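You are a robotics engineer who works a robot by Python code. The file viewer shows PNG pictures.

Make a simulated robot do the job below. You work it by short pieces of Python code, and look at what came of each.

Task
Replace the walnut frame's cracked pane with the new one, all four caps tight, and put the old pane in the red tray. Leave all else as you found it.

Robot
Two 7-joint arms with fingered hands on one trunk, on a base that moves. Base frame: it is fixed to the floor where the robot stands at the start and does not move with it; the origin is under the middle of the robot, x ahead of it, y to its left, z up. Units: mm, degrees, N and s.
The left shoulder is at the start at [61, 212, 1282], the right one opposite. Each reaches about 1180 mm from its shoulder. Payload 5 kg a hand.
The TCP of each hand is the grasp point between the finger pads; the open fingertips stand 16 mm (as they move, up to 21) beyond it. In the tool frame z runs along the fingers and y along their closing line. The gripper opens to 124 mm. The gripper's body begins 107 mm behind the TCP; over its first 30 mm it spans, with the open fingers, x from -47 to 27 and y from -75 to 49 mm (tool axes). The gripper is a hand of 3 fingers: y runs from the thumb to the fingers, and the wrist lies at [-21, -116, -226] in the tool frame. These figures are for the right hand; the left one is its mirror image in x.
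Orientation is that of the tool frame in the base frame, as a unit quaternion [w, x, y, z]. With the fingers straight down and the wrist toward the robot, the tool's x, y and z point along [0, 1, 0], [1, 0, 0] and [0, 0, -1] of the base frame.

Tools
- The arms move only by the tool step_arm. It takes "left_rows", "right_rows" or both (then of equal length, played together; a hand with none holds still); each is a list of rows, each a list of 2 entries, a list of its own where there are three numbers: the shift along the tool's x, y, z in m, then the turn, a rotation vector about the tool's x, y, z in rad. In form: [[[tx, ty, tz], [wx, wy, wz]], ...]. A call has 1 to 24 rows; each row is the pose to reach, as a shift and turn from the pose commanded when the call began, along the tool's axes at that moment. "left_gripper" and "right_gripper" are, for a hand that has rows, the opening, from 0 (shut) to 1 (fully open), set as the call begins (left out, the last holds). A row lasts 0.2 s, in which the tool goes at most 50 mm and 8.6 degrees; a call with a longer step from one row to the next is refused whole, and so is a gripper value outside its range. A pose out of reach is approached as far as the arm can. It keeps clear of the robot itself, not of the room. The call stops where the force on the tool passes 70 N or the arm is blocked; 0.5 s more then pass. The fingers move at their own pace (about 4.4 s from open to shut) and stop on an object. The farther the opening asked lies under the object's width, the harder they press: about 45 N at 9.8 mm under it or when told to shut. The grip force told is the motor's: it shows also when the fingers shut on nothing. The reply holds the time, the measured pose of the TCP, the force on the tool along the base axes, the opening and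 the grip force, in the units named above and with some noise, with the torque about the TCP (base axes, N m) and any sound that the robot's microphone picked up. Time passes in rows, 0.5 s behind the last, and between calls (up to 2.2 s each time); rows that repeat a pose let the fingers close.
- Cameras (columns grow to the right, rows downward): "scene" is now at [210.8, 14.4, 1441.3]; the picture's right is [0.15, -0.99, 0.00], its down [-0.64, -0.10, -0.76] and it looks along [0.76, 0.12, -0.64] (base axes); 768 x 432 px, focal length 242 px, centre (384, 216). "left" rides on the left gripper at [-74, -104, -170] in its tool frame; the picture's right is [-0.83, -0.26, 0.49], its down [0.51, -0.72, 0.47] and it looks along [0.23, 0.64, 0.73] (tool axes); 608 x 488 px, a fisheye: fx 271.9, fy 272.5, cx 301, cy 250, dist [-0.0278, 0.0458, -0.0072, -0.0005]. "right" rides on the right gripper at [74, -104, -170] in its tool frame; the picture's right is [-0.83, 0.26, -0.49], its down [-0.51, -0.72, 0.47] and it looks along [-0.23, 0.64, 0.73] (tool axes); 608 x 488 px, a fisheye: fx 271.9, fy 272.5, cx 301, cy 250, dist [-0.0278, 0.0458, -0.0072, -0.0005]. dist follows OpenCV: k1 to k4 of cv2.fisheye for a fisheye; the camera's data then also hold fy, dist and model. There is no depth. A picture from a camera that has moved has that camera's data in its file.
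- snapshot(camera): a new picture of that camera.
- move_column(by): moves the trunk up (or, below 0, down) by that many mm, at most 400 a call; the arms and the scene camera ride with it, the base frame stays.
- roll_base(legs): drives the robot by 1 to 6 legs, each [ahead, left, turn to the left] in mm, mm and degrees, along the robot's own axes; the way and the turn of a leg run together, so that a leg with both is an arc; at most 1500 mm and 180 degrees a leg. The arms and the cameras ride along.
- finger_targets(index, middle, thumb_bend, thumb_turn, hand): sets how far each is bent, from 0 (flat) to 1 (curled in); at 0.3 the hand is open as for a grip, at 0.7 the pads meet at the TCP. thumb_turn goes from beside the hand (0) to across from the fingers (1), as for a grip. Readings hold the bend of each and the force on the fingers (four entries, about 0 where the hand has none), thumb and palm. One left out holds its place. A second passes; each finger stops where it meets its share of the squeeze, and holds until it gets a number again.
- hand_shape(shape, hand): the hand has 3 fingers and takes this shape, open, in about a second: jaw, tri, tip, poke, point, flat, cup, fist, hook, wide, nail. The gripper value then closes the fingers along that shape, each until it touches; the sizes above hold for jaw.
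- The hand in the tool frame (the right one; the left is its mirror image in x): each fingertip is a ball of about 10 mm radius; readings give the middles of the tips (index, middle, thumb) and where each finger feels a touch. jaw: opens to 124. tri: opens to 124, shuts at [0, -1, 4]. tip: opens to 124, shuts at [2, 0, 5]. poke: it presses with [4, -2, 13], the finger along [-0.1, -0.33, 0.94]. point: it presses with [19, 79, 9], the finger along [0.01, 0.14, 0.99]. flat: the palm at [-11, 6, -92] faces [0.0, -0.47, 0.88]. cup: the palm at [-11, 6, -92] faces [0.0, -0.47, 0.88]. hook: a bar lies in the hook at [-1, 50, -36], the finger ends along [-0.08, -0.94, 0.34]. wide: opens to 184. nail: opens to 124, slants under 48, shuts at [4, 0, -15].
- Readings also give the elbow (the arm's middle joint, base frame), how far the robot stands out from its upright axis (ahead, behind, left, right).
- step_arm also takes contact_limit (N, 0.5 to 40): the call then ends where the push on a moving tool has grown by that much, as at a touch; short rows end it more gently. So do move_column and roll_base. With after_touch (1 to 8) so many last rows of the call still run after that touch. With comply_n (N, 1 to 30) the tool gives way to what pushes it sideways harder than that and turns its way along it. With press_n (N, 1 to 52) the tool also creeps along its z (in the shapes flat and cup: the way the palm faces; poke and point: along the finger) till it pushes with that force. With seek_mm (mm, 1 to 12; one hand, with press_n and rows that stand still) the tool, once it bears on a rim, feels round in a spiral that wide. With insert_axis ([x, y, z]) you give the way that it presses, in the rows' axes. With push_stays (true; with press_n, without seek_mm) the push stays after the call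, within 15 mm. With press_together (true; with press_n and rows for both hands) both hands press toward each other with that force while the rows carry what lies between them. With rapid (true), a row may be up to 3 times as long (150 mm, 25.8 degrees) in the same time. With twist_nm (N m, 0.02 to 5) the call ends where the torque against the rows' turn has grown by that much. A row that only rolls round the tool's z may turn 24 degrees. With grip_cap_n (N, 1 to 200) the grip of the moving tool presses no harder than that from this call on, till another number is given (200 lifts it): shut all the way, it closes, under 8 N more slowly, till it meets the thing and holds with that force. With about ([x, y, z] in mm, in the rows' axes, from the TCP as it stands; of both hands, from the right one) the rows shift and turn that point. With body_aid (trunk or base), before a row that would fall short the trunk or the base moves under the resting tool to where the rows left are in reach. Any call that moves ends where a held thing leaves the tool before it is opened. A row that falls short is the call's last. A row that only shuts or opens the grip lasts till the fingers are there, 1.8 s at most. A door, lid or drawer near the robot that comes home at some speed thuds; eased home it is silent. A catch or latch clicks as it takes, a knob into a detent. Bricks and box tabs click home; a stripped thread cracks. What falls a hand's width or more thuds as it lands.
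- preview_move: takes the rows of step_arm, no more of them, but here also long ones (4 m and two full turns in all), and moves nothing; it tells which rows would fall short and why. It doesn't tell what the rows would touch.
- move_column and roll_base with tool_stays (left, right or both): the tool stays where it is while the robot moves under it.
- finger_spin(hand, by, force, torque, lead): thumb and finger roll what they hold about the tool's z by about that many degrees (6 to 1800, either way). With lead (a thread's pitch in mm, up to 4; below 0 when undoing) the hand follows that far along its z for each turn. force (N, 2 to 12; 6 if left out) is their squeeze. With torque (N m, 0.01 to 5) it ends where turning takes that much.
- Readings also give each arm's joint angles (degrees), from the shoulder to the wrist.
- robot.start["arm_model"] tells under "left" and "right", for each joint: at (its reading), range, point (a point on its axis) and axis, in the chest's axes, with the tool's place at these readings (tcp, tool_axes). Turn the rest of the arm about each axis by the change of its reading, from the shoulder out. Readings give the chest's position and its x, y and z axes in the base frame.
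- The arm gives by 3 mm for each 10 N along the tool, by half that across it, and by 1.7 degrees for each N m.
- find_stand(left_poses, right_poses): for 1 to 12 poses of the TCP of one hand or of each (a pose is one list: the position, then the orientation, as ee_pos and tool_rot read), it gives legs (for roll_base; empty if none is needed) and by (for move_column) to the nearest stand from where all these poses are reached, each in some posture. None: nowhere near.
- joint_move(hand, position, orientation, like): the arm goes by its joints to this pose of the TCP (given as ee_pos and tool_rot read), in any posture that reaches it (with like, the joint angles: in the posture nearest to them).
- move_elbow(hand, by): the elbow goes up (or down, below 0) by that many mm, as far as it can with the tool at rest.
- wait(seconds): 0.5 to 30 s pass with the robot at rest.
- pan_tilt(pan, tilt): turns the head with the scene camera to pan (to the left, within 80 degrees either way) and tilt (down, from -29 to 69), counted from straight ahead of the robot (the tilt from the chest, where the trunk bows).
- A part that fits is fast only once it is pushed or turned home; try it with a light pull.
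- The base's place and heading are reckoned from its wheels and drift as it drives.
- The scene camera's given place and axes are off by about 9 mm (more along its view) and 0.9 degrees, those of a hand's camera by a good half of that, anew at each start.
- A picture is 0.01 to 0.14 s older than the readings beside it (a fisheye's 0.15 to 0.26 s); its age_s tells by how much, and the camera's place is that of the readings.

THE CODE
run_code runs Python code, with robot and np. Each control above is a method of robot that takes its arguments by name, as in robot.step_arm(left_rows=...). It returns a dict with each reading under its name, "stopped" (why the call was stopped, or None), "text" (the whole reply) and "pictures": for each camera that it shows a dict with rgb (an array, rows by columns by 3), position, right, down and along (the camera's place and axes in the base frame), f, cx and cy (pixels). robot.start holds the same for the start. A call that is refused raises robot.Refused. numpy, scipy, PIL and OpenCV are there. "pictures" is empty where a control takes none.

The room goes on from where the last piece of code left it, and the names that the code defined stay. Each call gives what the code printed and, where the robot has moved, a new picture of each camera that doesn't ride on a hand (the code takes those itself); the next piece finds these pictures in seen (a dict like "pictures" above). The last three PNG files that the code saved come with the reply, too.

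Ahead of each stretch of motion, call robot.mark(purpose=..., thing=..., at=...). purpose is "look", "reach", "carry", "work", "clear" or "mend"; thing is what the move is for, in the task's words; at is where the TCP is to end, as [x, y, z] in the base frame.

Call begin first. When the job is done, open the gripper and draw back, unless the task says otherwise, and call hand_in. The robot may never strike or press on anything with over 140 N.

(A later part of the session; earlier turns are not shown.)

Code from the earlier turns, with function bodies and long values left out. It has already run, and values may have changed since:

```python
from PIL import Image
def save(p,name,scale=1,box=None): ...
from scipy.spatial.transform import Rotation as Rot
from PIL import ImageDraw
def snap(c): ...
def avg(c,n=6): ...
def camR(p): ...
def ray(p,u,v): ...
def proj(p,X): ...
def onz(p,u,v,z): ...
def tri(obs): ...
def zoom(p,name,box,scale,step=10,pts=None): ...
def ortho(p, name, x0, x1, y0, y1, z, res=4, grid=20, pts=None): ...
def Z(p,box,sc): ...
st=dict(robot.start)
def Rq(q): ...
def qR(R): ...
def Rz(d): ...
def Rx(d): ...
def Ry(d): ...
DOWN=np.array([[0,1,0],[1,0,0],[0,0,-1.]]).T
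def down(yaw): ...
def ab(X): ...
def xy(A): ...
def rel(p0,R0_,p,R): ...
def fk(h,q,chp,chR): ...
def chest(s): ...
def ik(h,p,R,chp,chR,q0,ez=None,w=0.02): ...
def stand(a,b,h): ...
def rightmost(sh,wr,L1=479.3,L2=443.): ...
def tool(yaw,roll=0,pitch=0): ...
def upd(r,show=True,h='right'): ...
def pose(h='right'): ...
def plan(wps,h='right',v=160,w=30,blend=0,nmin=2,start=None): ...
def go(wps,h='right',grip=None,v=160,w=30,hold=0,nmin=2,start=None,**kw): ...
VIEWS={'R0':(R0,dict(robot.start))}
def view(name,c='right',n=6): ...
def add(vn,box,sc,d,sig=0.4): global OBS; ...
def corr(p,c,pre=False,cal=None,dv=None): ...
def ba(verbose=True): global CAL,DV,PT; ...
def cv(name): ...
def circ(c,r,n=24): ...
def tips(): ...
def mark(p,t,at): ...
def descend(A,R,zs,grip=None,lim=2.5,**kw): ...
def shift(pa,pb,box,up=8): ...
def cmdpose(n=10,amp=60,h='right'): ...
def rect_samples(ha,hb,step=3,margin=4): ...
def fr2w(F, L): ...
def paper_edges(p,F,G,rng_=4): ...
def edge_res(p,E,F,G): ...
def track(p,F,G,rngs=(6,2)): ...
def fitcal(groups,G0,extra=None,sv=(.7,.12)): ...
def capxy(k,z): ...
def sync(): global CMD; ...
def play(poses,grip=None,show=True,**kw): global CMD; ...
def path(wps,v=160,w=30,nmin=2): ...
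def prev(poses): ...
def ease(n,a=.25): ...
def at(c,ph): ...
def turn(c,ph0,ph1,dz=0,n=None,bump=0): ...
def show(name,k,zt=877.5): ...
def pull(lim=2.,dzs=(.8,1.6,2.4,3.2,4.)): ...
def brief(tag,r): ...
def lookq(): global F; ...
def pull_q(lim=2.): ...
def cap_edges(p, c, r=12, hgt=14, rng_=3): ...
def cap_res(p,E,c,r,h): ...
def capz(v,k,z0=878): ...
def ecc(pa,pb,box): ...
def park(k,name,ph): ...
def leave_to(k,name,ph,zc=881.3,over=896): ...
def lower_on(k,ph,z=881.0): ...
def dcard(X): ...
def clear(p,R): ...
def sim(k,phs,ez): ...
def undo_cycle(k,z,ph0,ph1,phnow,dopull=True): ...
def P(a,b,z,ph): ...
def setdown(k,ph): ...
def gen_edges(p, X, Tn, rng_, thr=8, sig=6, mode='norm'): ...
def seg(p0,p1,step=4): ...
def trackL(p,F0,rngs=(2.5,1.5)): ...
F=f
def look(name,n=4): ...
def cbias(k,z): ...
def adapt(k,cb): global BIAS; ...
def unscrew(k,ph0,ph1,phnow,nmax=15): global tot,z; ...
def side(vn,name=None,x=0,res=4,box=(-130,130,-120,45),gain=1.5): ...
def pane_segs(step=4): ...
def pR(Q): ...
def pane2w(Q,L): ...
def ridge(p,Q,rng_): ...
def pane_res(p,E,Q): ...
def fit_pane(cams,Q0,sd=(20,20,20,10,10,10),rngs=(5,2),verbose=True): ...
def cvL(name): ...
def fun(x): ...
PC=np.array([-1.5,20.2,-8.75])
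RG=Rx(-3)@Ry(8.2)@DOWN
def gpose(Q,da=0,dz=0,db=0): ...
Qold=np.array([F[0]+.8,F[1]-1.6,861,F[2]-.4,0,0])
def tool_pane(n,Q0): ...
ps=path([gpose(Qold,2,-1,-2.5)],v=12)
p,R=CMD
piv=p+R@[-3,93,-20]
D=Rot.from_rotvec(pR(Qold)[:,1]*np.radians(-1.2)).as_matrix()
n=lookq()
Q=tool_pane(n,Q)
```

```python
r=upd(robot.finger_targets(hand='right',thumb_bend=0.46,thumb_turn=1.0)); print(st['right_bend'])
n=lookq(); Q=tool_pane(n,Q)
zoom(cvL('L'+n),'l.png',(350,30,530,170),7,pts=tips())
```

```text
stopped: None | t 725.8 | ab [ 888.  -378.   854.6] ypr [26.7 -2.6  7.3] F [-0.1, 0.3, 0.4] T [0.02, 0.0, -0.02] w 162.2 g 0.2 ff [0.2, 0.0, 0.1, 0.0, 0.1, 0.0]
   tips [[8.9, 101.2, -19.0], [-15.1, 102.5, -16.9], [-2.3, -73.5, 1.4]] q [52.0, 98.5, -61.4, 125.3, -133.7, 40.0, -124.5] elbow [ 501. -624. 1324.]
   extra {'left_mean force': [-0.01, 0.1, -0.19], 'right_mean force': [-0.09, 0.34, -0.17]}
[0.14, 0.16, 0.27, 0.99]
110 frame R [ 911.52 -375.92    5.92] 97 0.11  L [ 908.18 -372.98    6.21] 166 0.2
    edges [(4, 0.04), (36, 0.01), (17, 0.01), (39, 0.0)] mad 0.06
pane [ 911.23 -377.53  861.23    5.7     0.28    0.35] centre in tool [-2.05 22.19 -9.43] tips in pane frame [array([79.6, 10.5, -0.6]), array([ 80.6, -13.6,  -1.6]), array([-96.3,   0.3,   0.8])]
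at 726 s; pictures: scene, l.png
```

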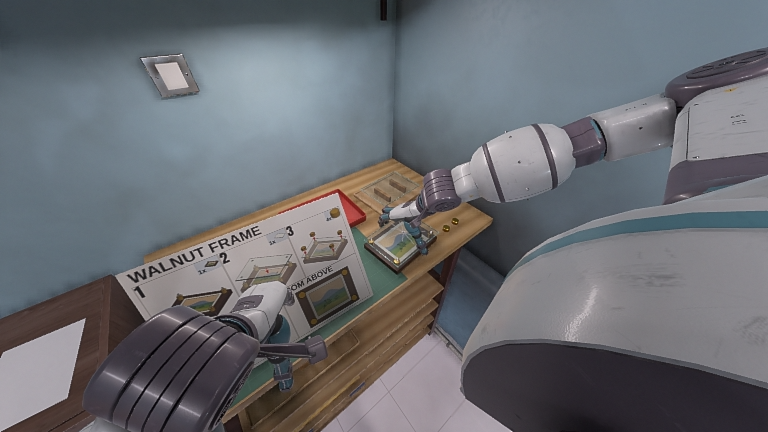

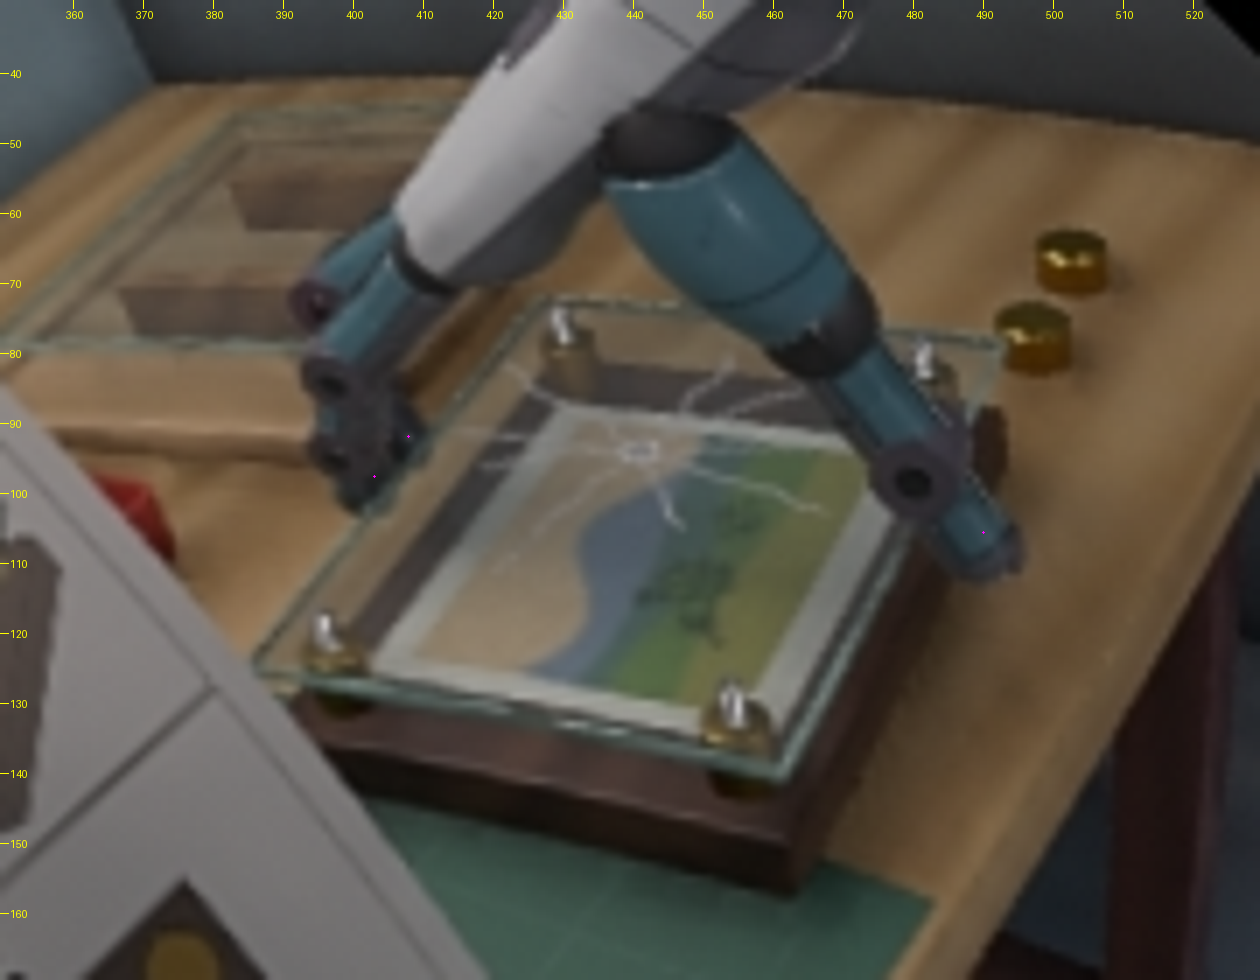

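```python
r=upd(robot.wait(seconds=1.5)); print(st['right_bend'])
n=lookq(); Q=tool_pane(n,Q)
zoom(cvL('L'+n),'l.png',(350,30,530,170),7,pts=tips())
```

```text
stopped: None | t 727.3 | ab [ 888.  -378.   854.7] ypr [26.7 -2.6  7.3] F [0.0, 0.2, -0.2] T [0.01, -0.01, 0.01] w 162.6 g 0.1 ff [0.2, 0.1, 0.0, 0.0, 0.1, 0.0]
   tips [[8.9, 101.2, -19.0], [-15.1, 102.5, -16.9], [-2.5, -74.2, 1.3]] q [52.0, 98.5, -61.4, 125.3, -133.7, 40.0, -124.5] elbow [ 501. -624. 1324.]
   extra {'left_mean force': [0.07, 0.0, -0.13], 'right_mean force': [0.03, 0.2, 0.14]}
[0.14, 0.16, 0.28, 0.99]
111 frame R [ 911.48 -375.89    5.93] 95 0.12  L [ 908.11 -372.89    6.16] 165 0.2
    edges [(4, 0.03), (34, 0.04), (17, -0.02), (40, -0.0)] mad 0.07
pane [ 911.2  -377.54  861.19    5.7     0.28    0.31] centre in tool [-2.06 22.18 -9.29] tips in pane frame [array([79.7, 10.5, -0.5]), array([ 80.6, -13.6,  -1.5]), array([-97. ,   0.1,   1.2])]
at 727 s; pictures: scene, l.png
```

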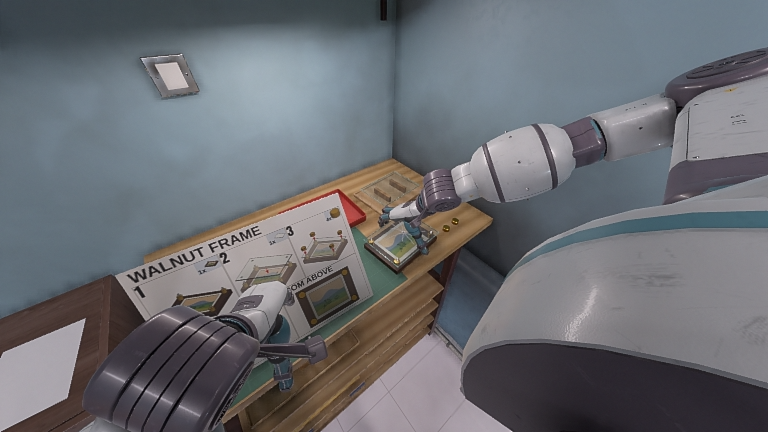

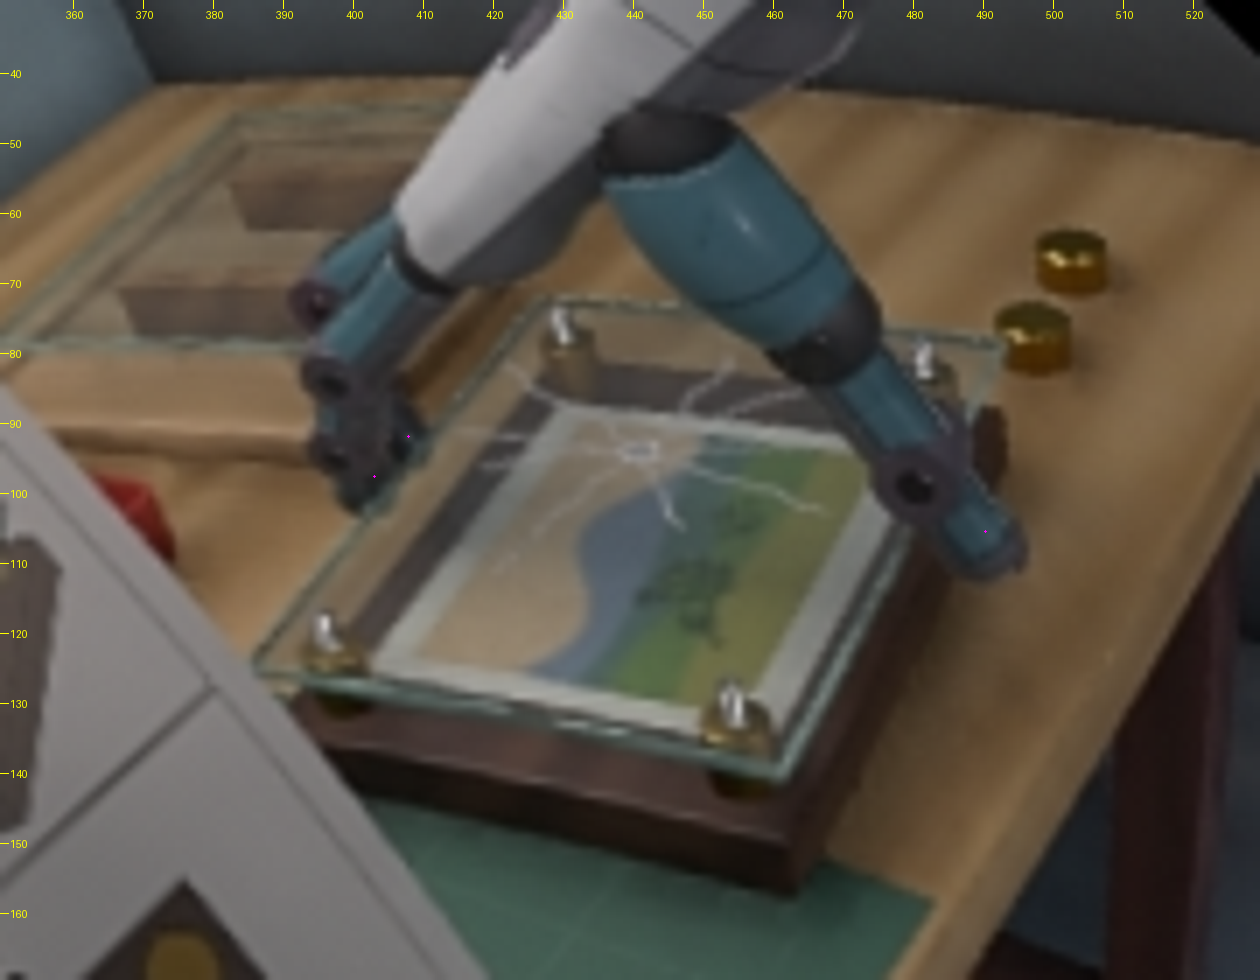

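```python
r=upd(robot.finger_targets(hand='right',thumb_bend=0.55)); print(st['right_bend'])
n=lookq(); Q=tool_pane(n,Q)
zoom(cvL('L'+n),'l.png',(350,30,530,170),7,pts=tips())
```

```text
stopped: None | t 728.6 | ab [ 888.1 -378.   854.6] ypr [26.7 -2.6  7.3] F [0.4, 0.4, 0.3] T [-0.03, 0.0, -0.01] w 158.9 g 0.0 ff [0.1, 0.1, 0.0, 0.0, 0.0, 0.0]
   tips [[8.8, 101.8, -19.2], [-15.1, 102.5, -16.9], [-5.2, -71.3, 1.9]] q [52.0, 98.5, -61.4, 125.2, -133.6, 40.0, -124.5] elbow [ 501. -624. 1324.]
   extra {'left_mean force': [-0.04, -0.22, 0.03], 'right_mean force': [0.13, -0.12, 0.31]}
[0.14, 0.16, 0.33, 1.0]
112 frame R [ 911.42 -375.97    5.93] 97 0.1  L [ 908.26 -373.07    6.18] 165 0.19
    edges [(4, 0.01), (37, -0.01), (18, 0.0), (39, 0.0)] mad 0.07
pane [ 911.38 -377.6   861.24    5.73    0.28    0.32] centre in tool [-2.09 22.24 -9.44] tips in pane frame [array([80.2, 10.4, -0.5]), array([ 80.5, -13.6,  -1.7]), array([-94.2,  -2.5,   0.2])]
at 729 s; pictures: scene, l.png
```

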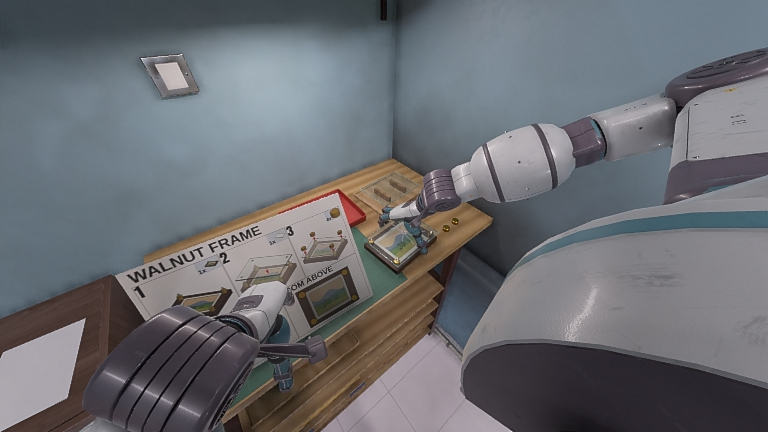

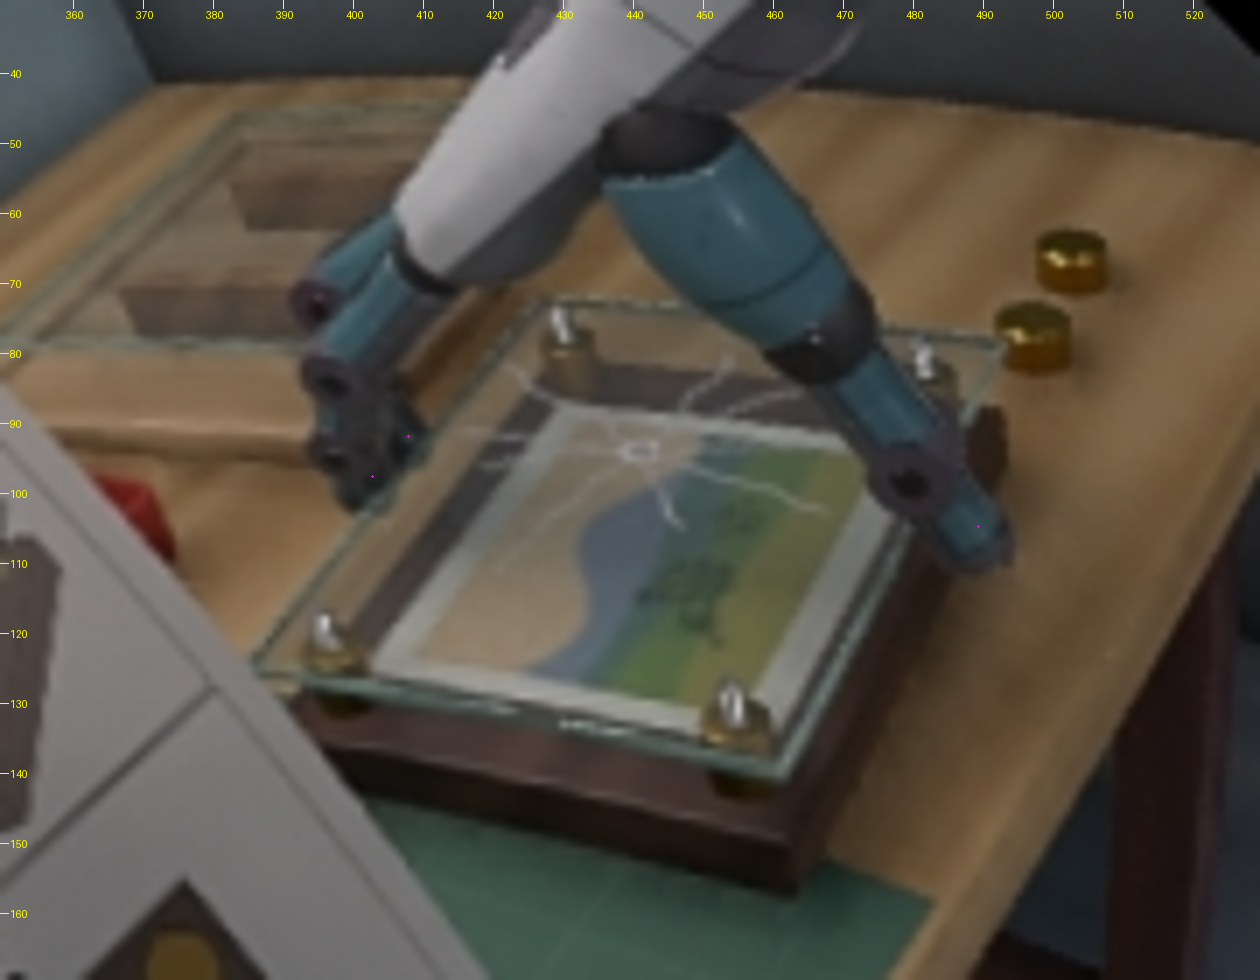

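```python
r=upd(robot.wait(seconds=1.5)); print(st['right_bend'])
```

```text
stopped: None | t 730.1 | ab [ 888.  -378.   854.6] ypr [26.7 -2.6  7.3] F [1.1, 0.3, 0.0] T [0.0, 0.0, -0.01] w 158.8 g 0.0 ff [0.3, 0.2, 0.0, 0.0, 0.0, 0.0]
   tips [[8.8, 101.8, -19.2], [-15.1, 102.5, -16.9], [-7.0, -69.6, 2.6]] q [52.0, 98.5, -61.4, 125.3, -133.7, 40.0, -124.5] elbow [ 501. -624. 1324.]
   extra {'left_mean force': [-0.1, -0.09, -0.02], 'right_mean force': [0.3, 0.18, 0.03]}
[0.14, 0.16, 0.33, 1.0]
at 730 s; pictures: scene
```

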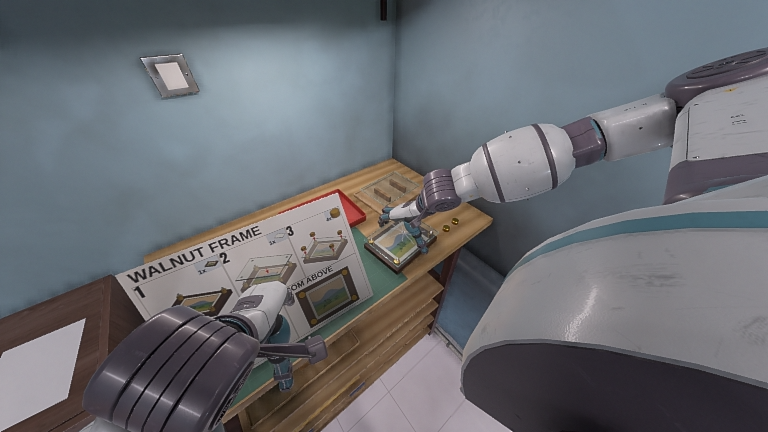

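```python
p,R=CMD
play(path([(p+pR(Qold)@[2.5,0,0],R)],v=10,nmin=2))
r=upd(robot.finger_targets(hand='right',thumb_bend=0.7)); print(st['right_bend'])
n=lookq(); Q=tool_pane(n,Q)
zoom(cvL('L'+n),'l.png',(350,30,530,170),7,pts=tips())
```

```text
stopped: None | t 730.9 | ab [ 892.5 -377.9  851.5] ypr [26.7 -2.6  7.3] F [0.5, -0.3, 0.4] T [0.01, 0.02, 0.04] w 159.3 g 0.2 ff [0.1, 0.0, 0.1, 0.1, 0.3, 0.1]
   tips [[8.8, 100.8, -18.1], [-15.1, 102.5, -16.9], [-6.0, -70.9, 1.6]] q [52.0, 98.2, -61.2, 125.0, -133.5, 40.1, -124.7] elbow [ 501. -619. 1323.]
   extra {"right joints allow a turn about the tool's z of": [330.0, -20.0]}
stopped: None | t 732.2 | ab [ 890.6 -377.2  855. ] ypr [26.7 -2.8  7.4] F [-4.5, -1.5, 2.6] T [-0.21, 0.27, -0.29] w 154.6 g 9.1 ff [3.7, 2.8, 0.0, 0.0, 12.2, 0.1]
   tips [[9.0, 103.0, -19.6], [-16.1, 103.5, -19.2], [-7.8, -64.1, 3.1]] q [52.0, 98.3, -61.2, 125.2, -133.4, 40.4, -124.7] elbow [ 501. -619. 1322.]
   extra {'left_mean force': [0.18, -0.06, -0.06], 'right_mean force': [-3.12, -0.68, 1.75], 'right_touch': [[8.8, 94.9, -22.4], [-15.8, 96.0, -18.2], [-6.8, -52.9, -1.8]]}
[0.13, 0.15, 0.18, 1.0]
113 frame R [ 910.44 -376.01    6.62] 99 0.19  L [ 909.41 -374.53    6.66] 156 0.11
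    edges [(5, -0.02), (31, -0.05), (18, -0.01), (40, 0.02)] mad 0.08
pane [ 913.02 -377.66  860.12    6.72    0.35    0.23] centre in tool [-2.82 21.42 -7.82] tips in pane frame [array([82.7,  9.9,  0.8]), array([ 82.5, -15.2,   1.8]), array([-86.3,  -2.9,   0.1])]
at 732 s; pictures: scene, l.png
```

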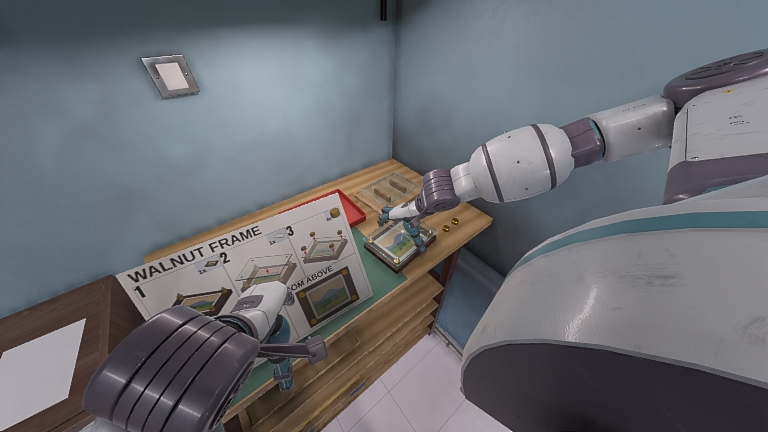

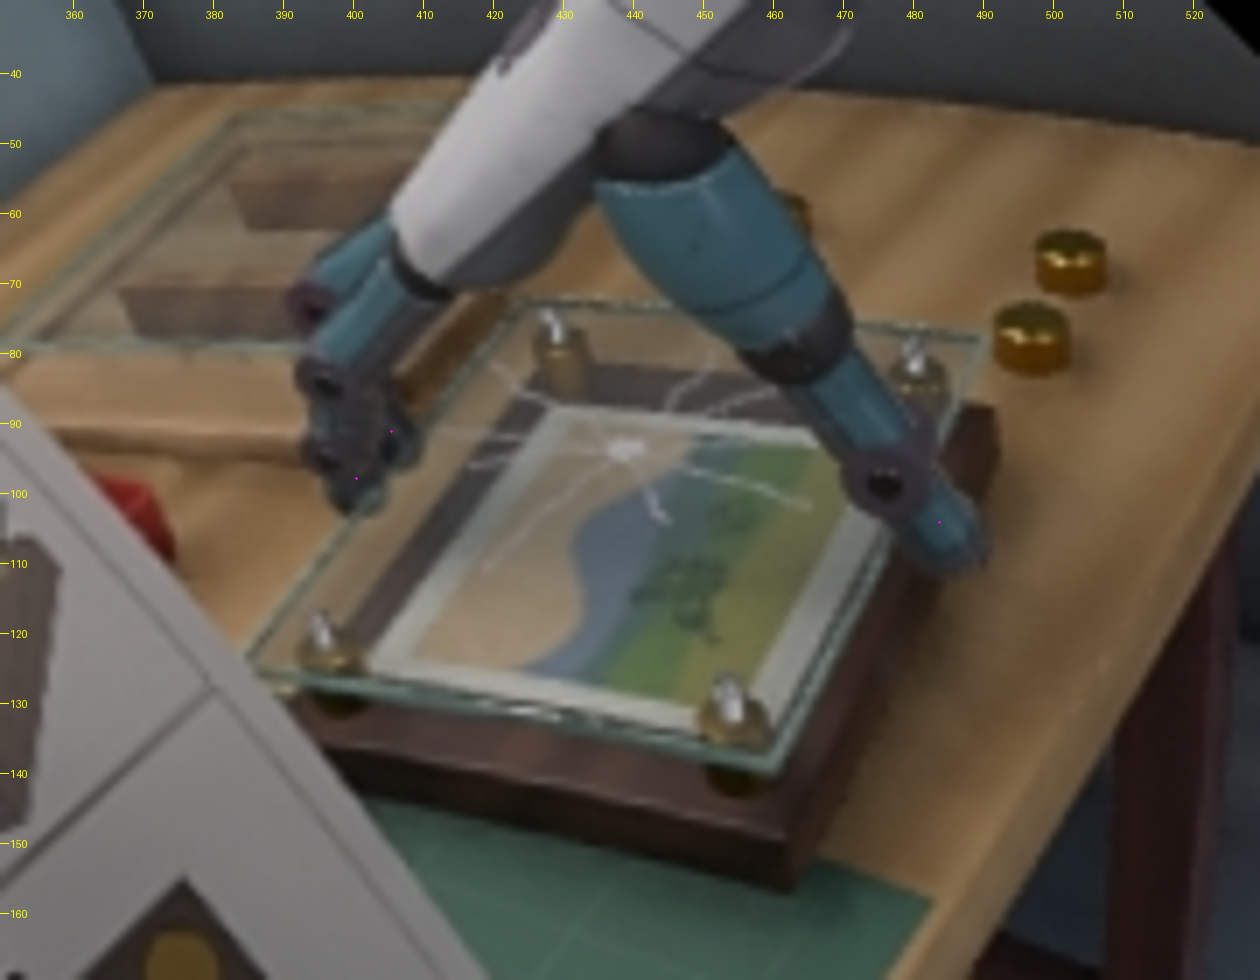

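```python
p,R=CMD; ea=pR(Qold)[:,0]
mark('carry','cracked pane',p+[0,0,30])
ps=[(p-ea*d+[0,0,h],R) for d,h in [(1,0),(2,.3),(2.5,1),(2.5,2.5),(2.5,5),(2.5,8),(2.5,11),(2.5,15),(2.5,19),(2.5,23),(2.5,27),(2.5,30),(2.5,30),(2.5,30)]]
play(ps,contact_limit=8)
n=lookq(); Q=tool_pane(n,Q+[-1,0,pose()[0][2]-855,0,0,0])
zoom(cvL('L'+n),'l.png',(350,30,530,170),7,pts=tips()); save(VIEWS['R'+n][0],'r.png',2)
```

```text
stopped: stopped in row 12 (right hand): the held thing left the tool; the commanded pose is now the measured one | t 734.8 | ab [ 890.3 -378.   881.9] ypr [26.9 -2.6  6.9] F [0.9, 0.7, 0.0] T [0.0, 0.02, 0.01] w 131.5 g 0.1 ff [0.1, 0.0, 0.1, 0.0, 0.1, 0.0]
   tips [[8.7, 99.8, -18.0], [-15.7, 101.9, -18.5], [-5.6, -43.1, 7.7]] q [54.7, 100.8, -61.3, 127.0, -130.1, 40.6, -126.8] elbow [ 490. -620. 1343.]
   extra {"right joints allow a turn about the tool's z of": [330.0, -20.0], 'stopped in row 12 (right hand)': 'the held thing left the tool; the commanded pose is now the measured one'}
114 frame R [ 912.85 -376.16    6.63] 108 0.16  L [ 911.67 -377.36    6.53] 168 0.11
    edges [(5, 0.01), (0, None), (0, None), (41, 0.02)] mad 0.08
pane [ 909.23 -379.24  886.46    6.61    0.34    0.23] centre in tool [-3.28 18.05 -6.63] tips in pane frame [array([82.7, 10.7,  1.2]), array([ 84.4, -13.7,   2.7]), array([-62.4,  -1.6,  -7. ])]
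at 735 s; pictures: scene, l.png, r.png
```

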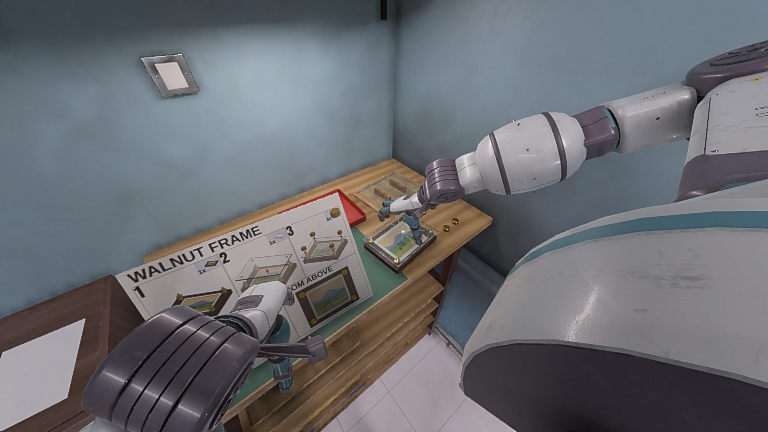

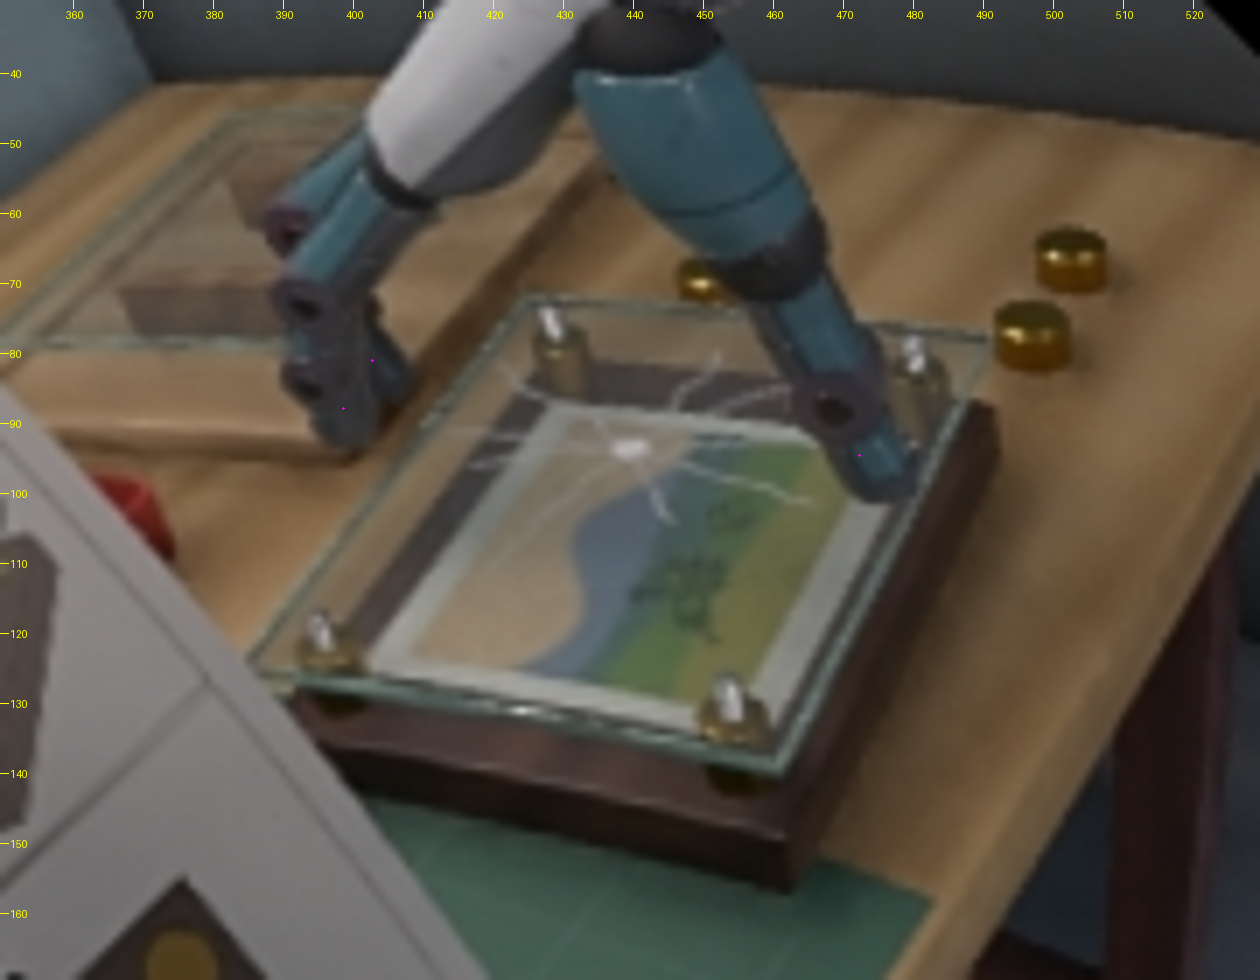

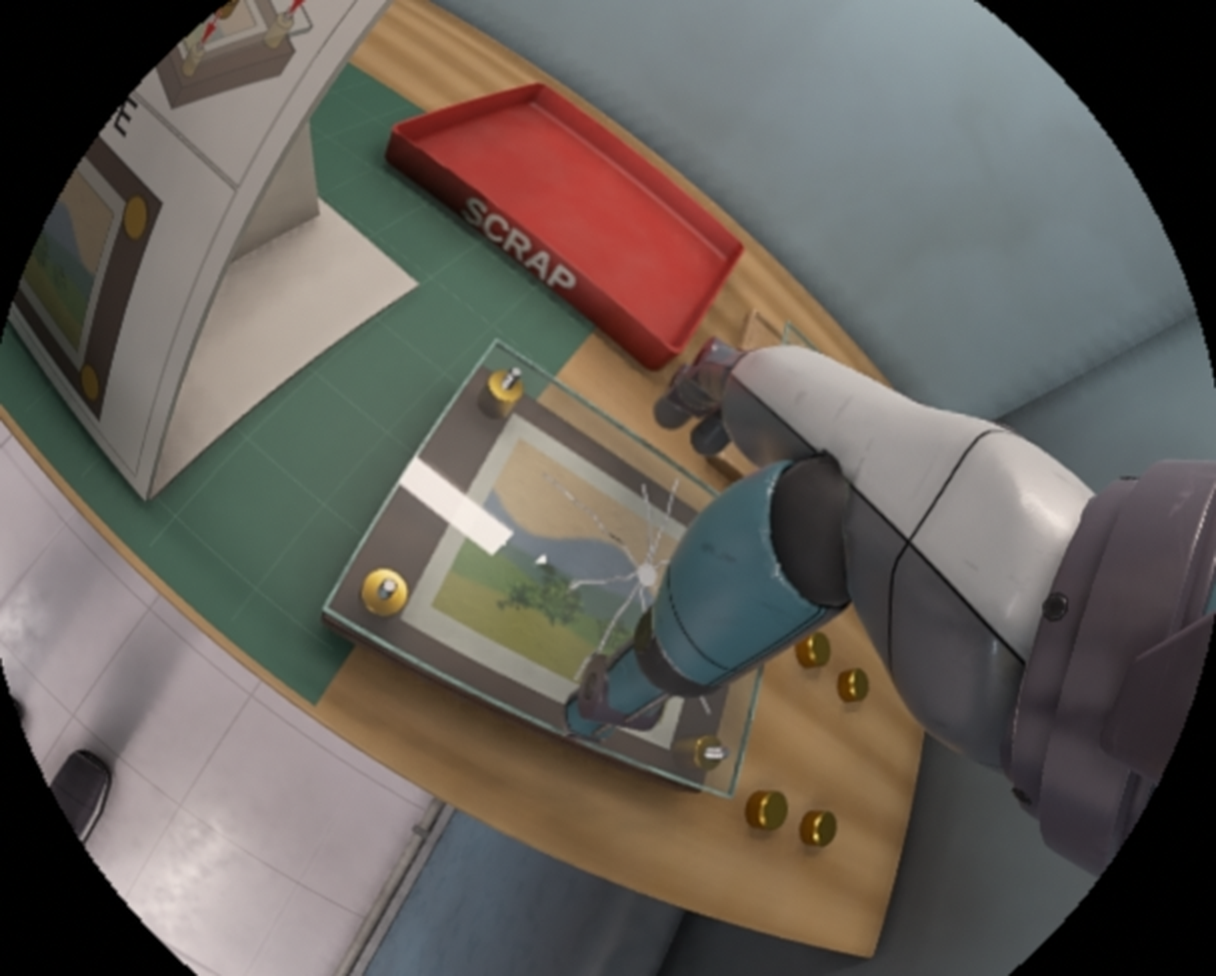

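```python
print(st['right_bend'])
def grid(ims,name,cols=2):
    w,h=ims[0].size; C=Image.new('RGB',(w*cols,h*((len(ims)+cols-1)//cols)))
    for i,im in enumerate(ims): C.paste(im,(i%cols*w,i//cols*h))
    C.save(name)
bx=(-125,0,-110,30)
grid([side(v,x=xx,res=4,box=bx,gain=1.8) for v,xx in [('L105',0),('L111',-2),('L112',-5),('L113',-7),('L114',-5),('L3',0)]],'a.png',3)
grid([side(v,x=xx,res=4,box=bx,gain=1.5) for v,xx in [('R105',14),('R111',12),('R0',14),('R113',8),('R114',9),('R1',14)]],'b.png',3)
view('S114','scene'); zoom(cv('S114'),'c.png',(345,190,455,280),12)
```

```text
[0.15, 0.16, 0.33, 1.0]
at 735 s; pictures: a.png, b.png, c.png
```

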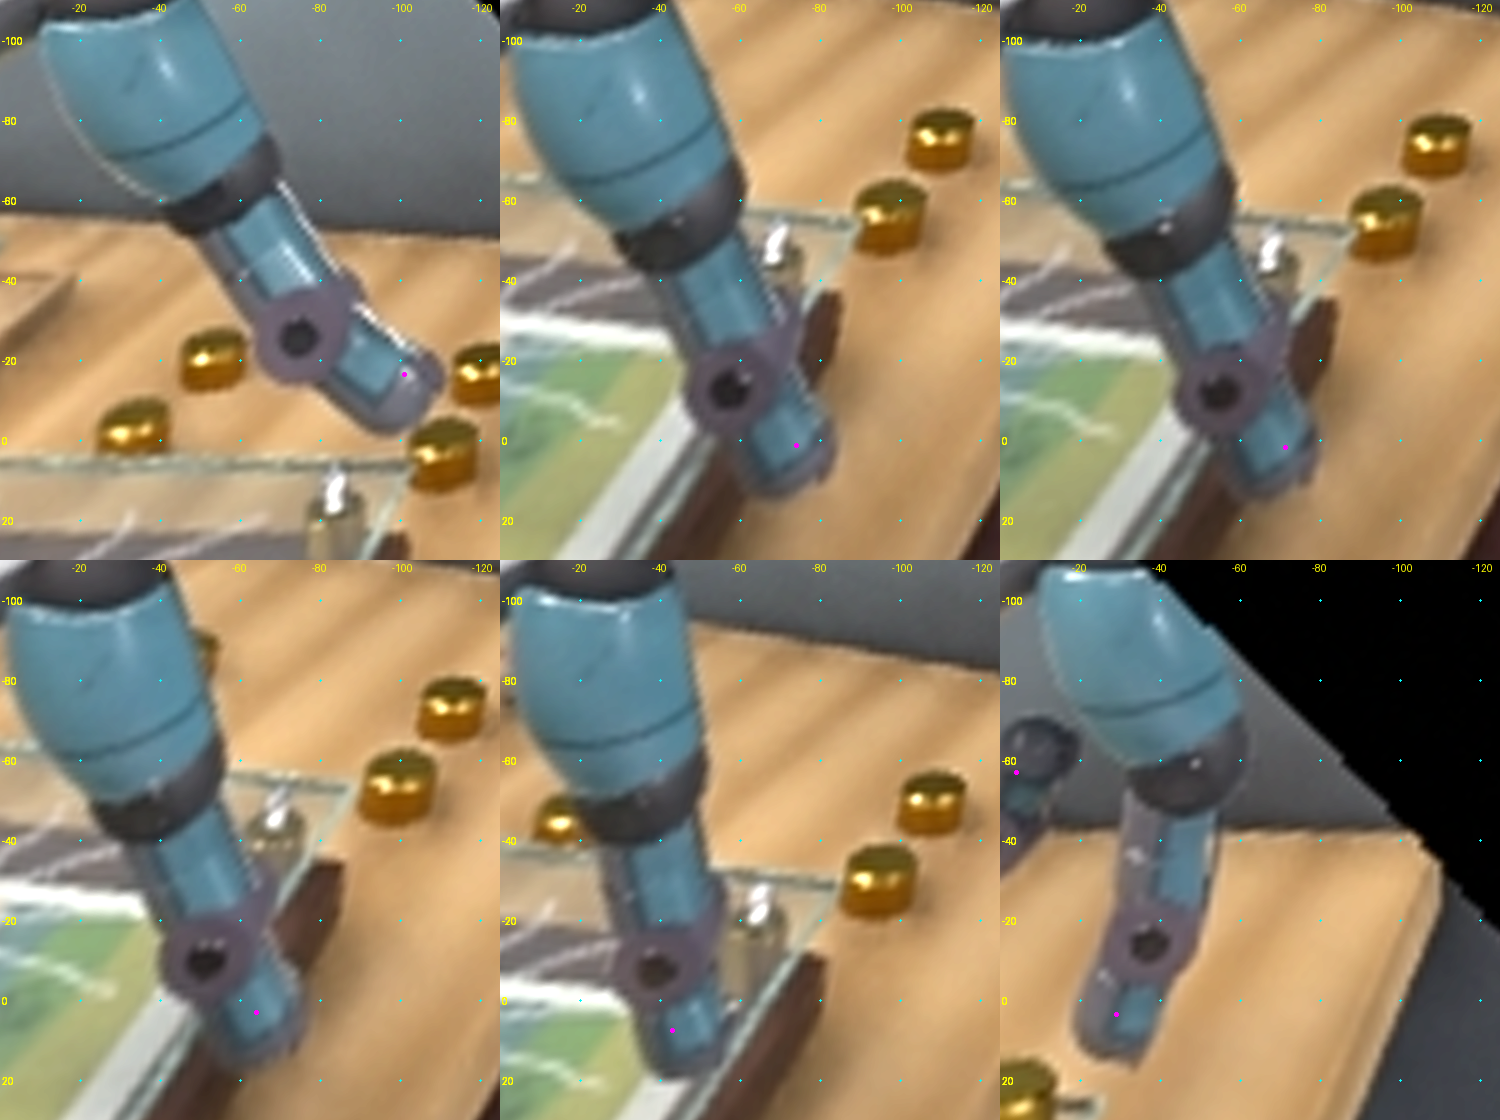

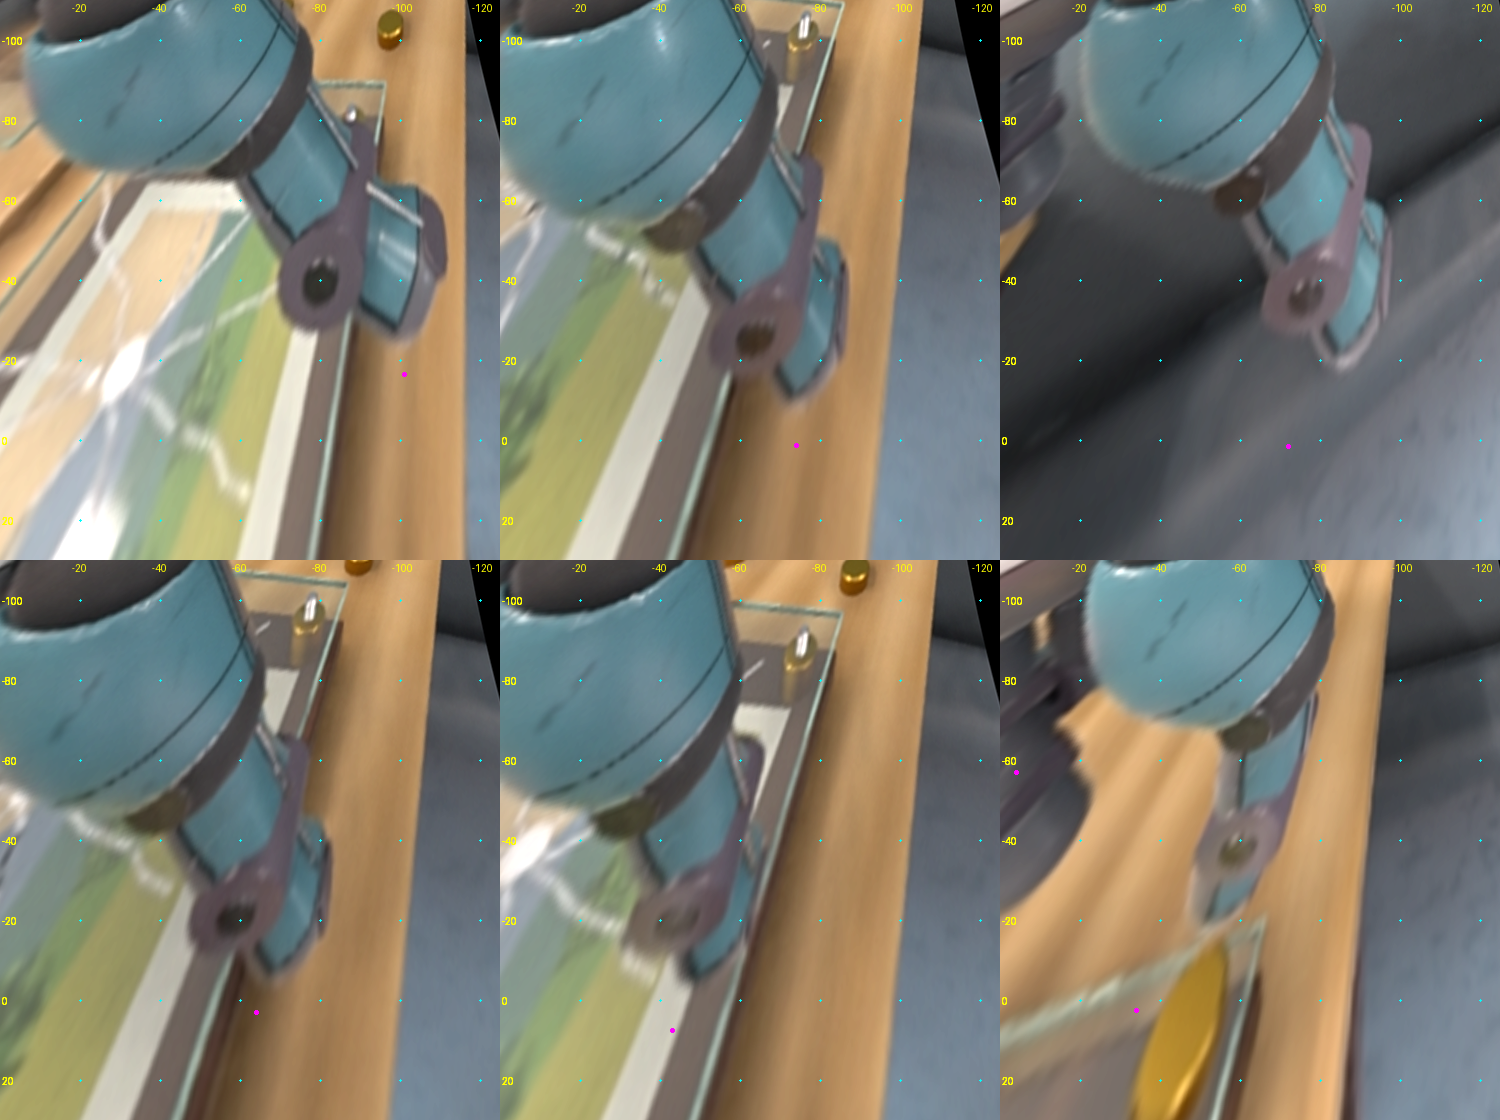

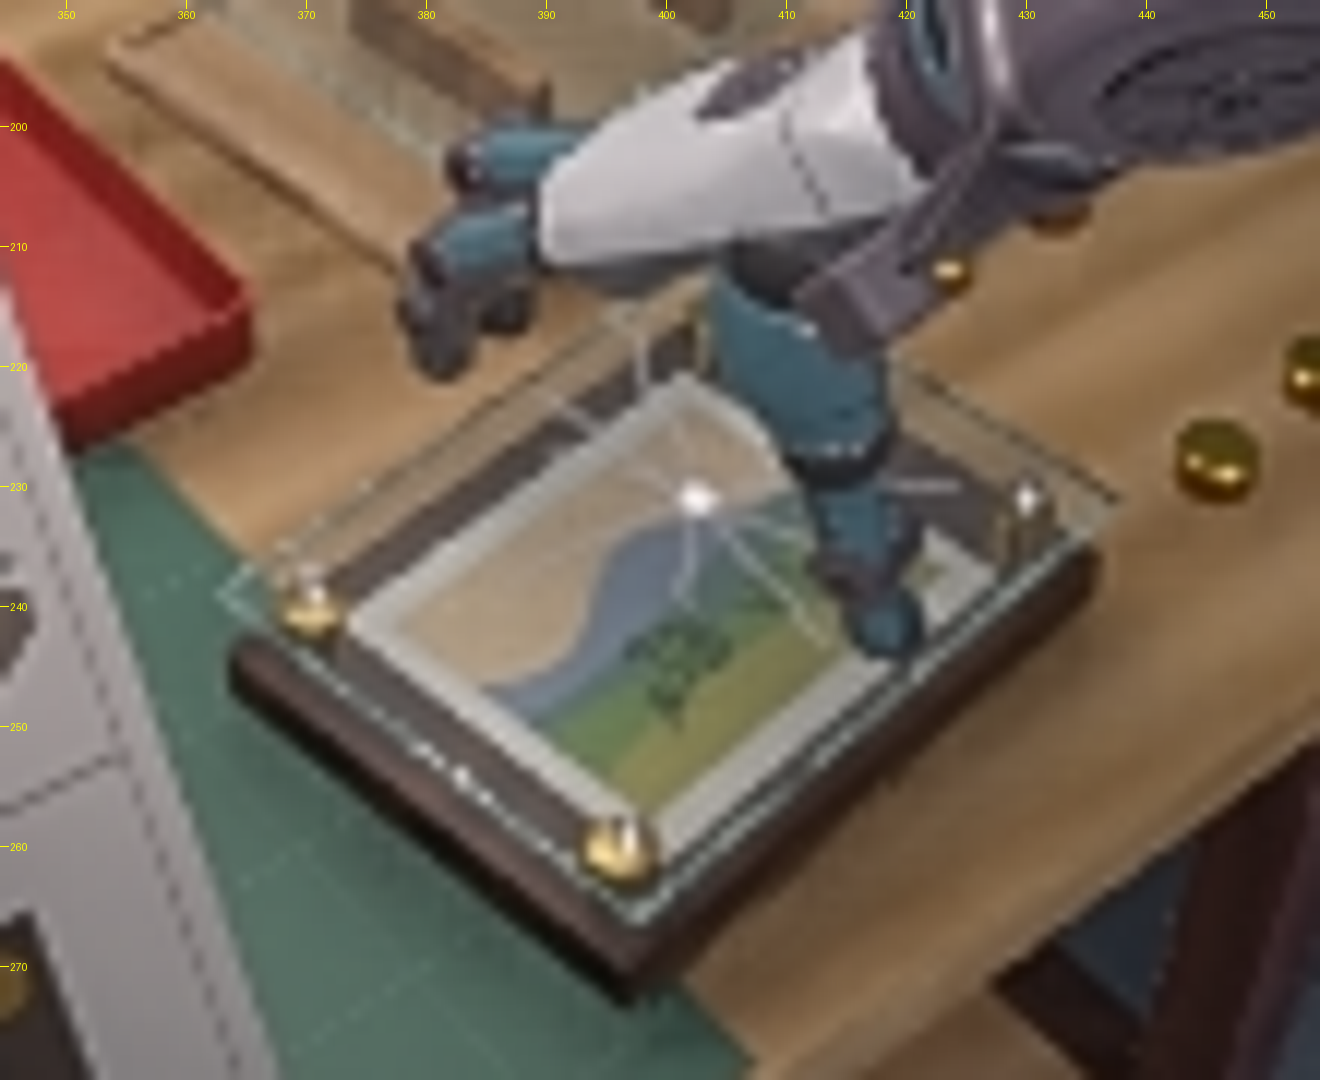

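```python
ims=[]
for v in ['R0','R6','R105','R106','R107','R108','R109','R111','R113','R114','R7','R10']:
    s=VIEWS[v][1]; t=np.array(s['right_ee_pos']);R=Rq(s['right_tool_rot'])
    p=corr(VIEWS[v][0],'R'); zoom(p,'/tmp/z.jpg',(250,290,400,460),3,50,pts=circ(t+R@np.array(s['right_fingertips'][2]),1.5,8))
    im=Image.open('/tmp/z.jpg').copy(); ImageDraw.Draw(im).text((60,490),v+str(s['right_fingertips'][2])+str(s['right_bend']),fill=(255,255,255)); ims.append(im)
grid(ims,'a.png',4)
```

```text
at 735 s; pictures: a.png
```

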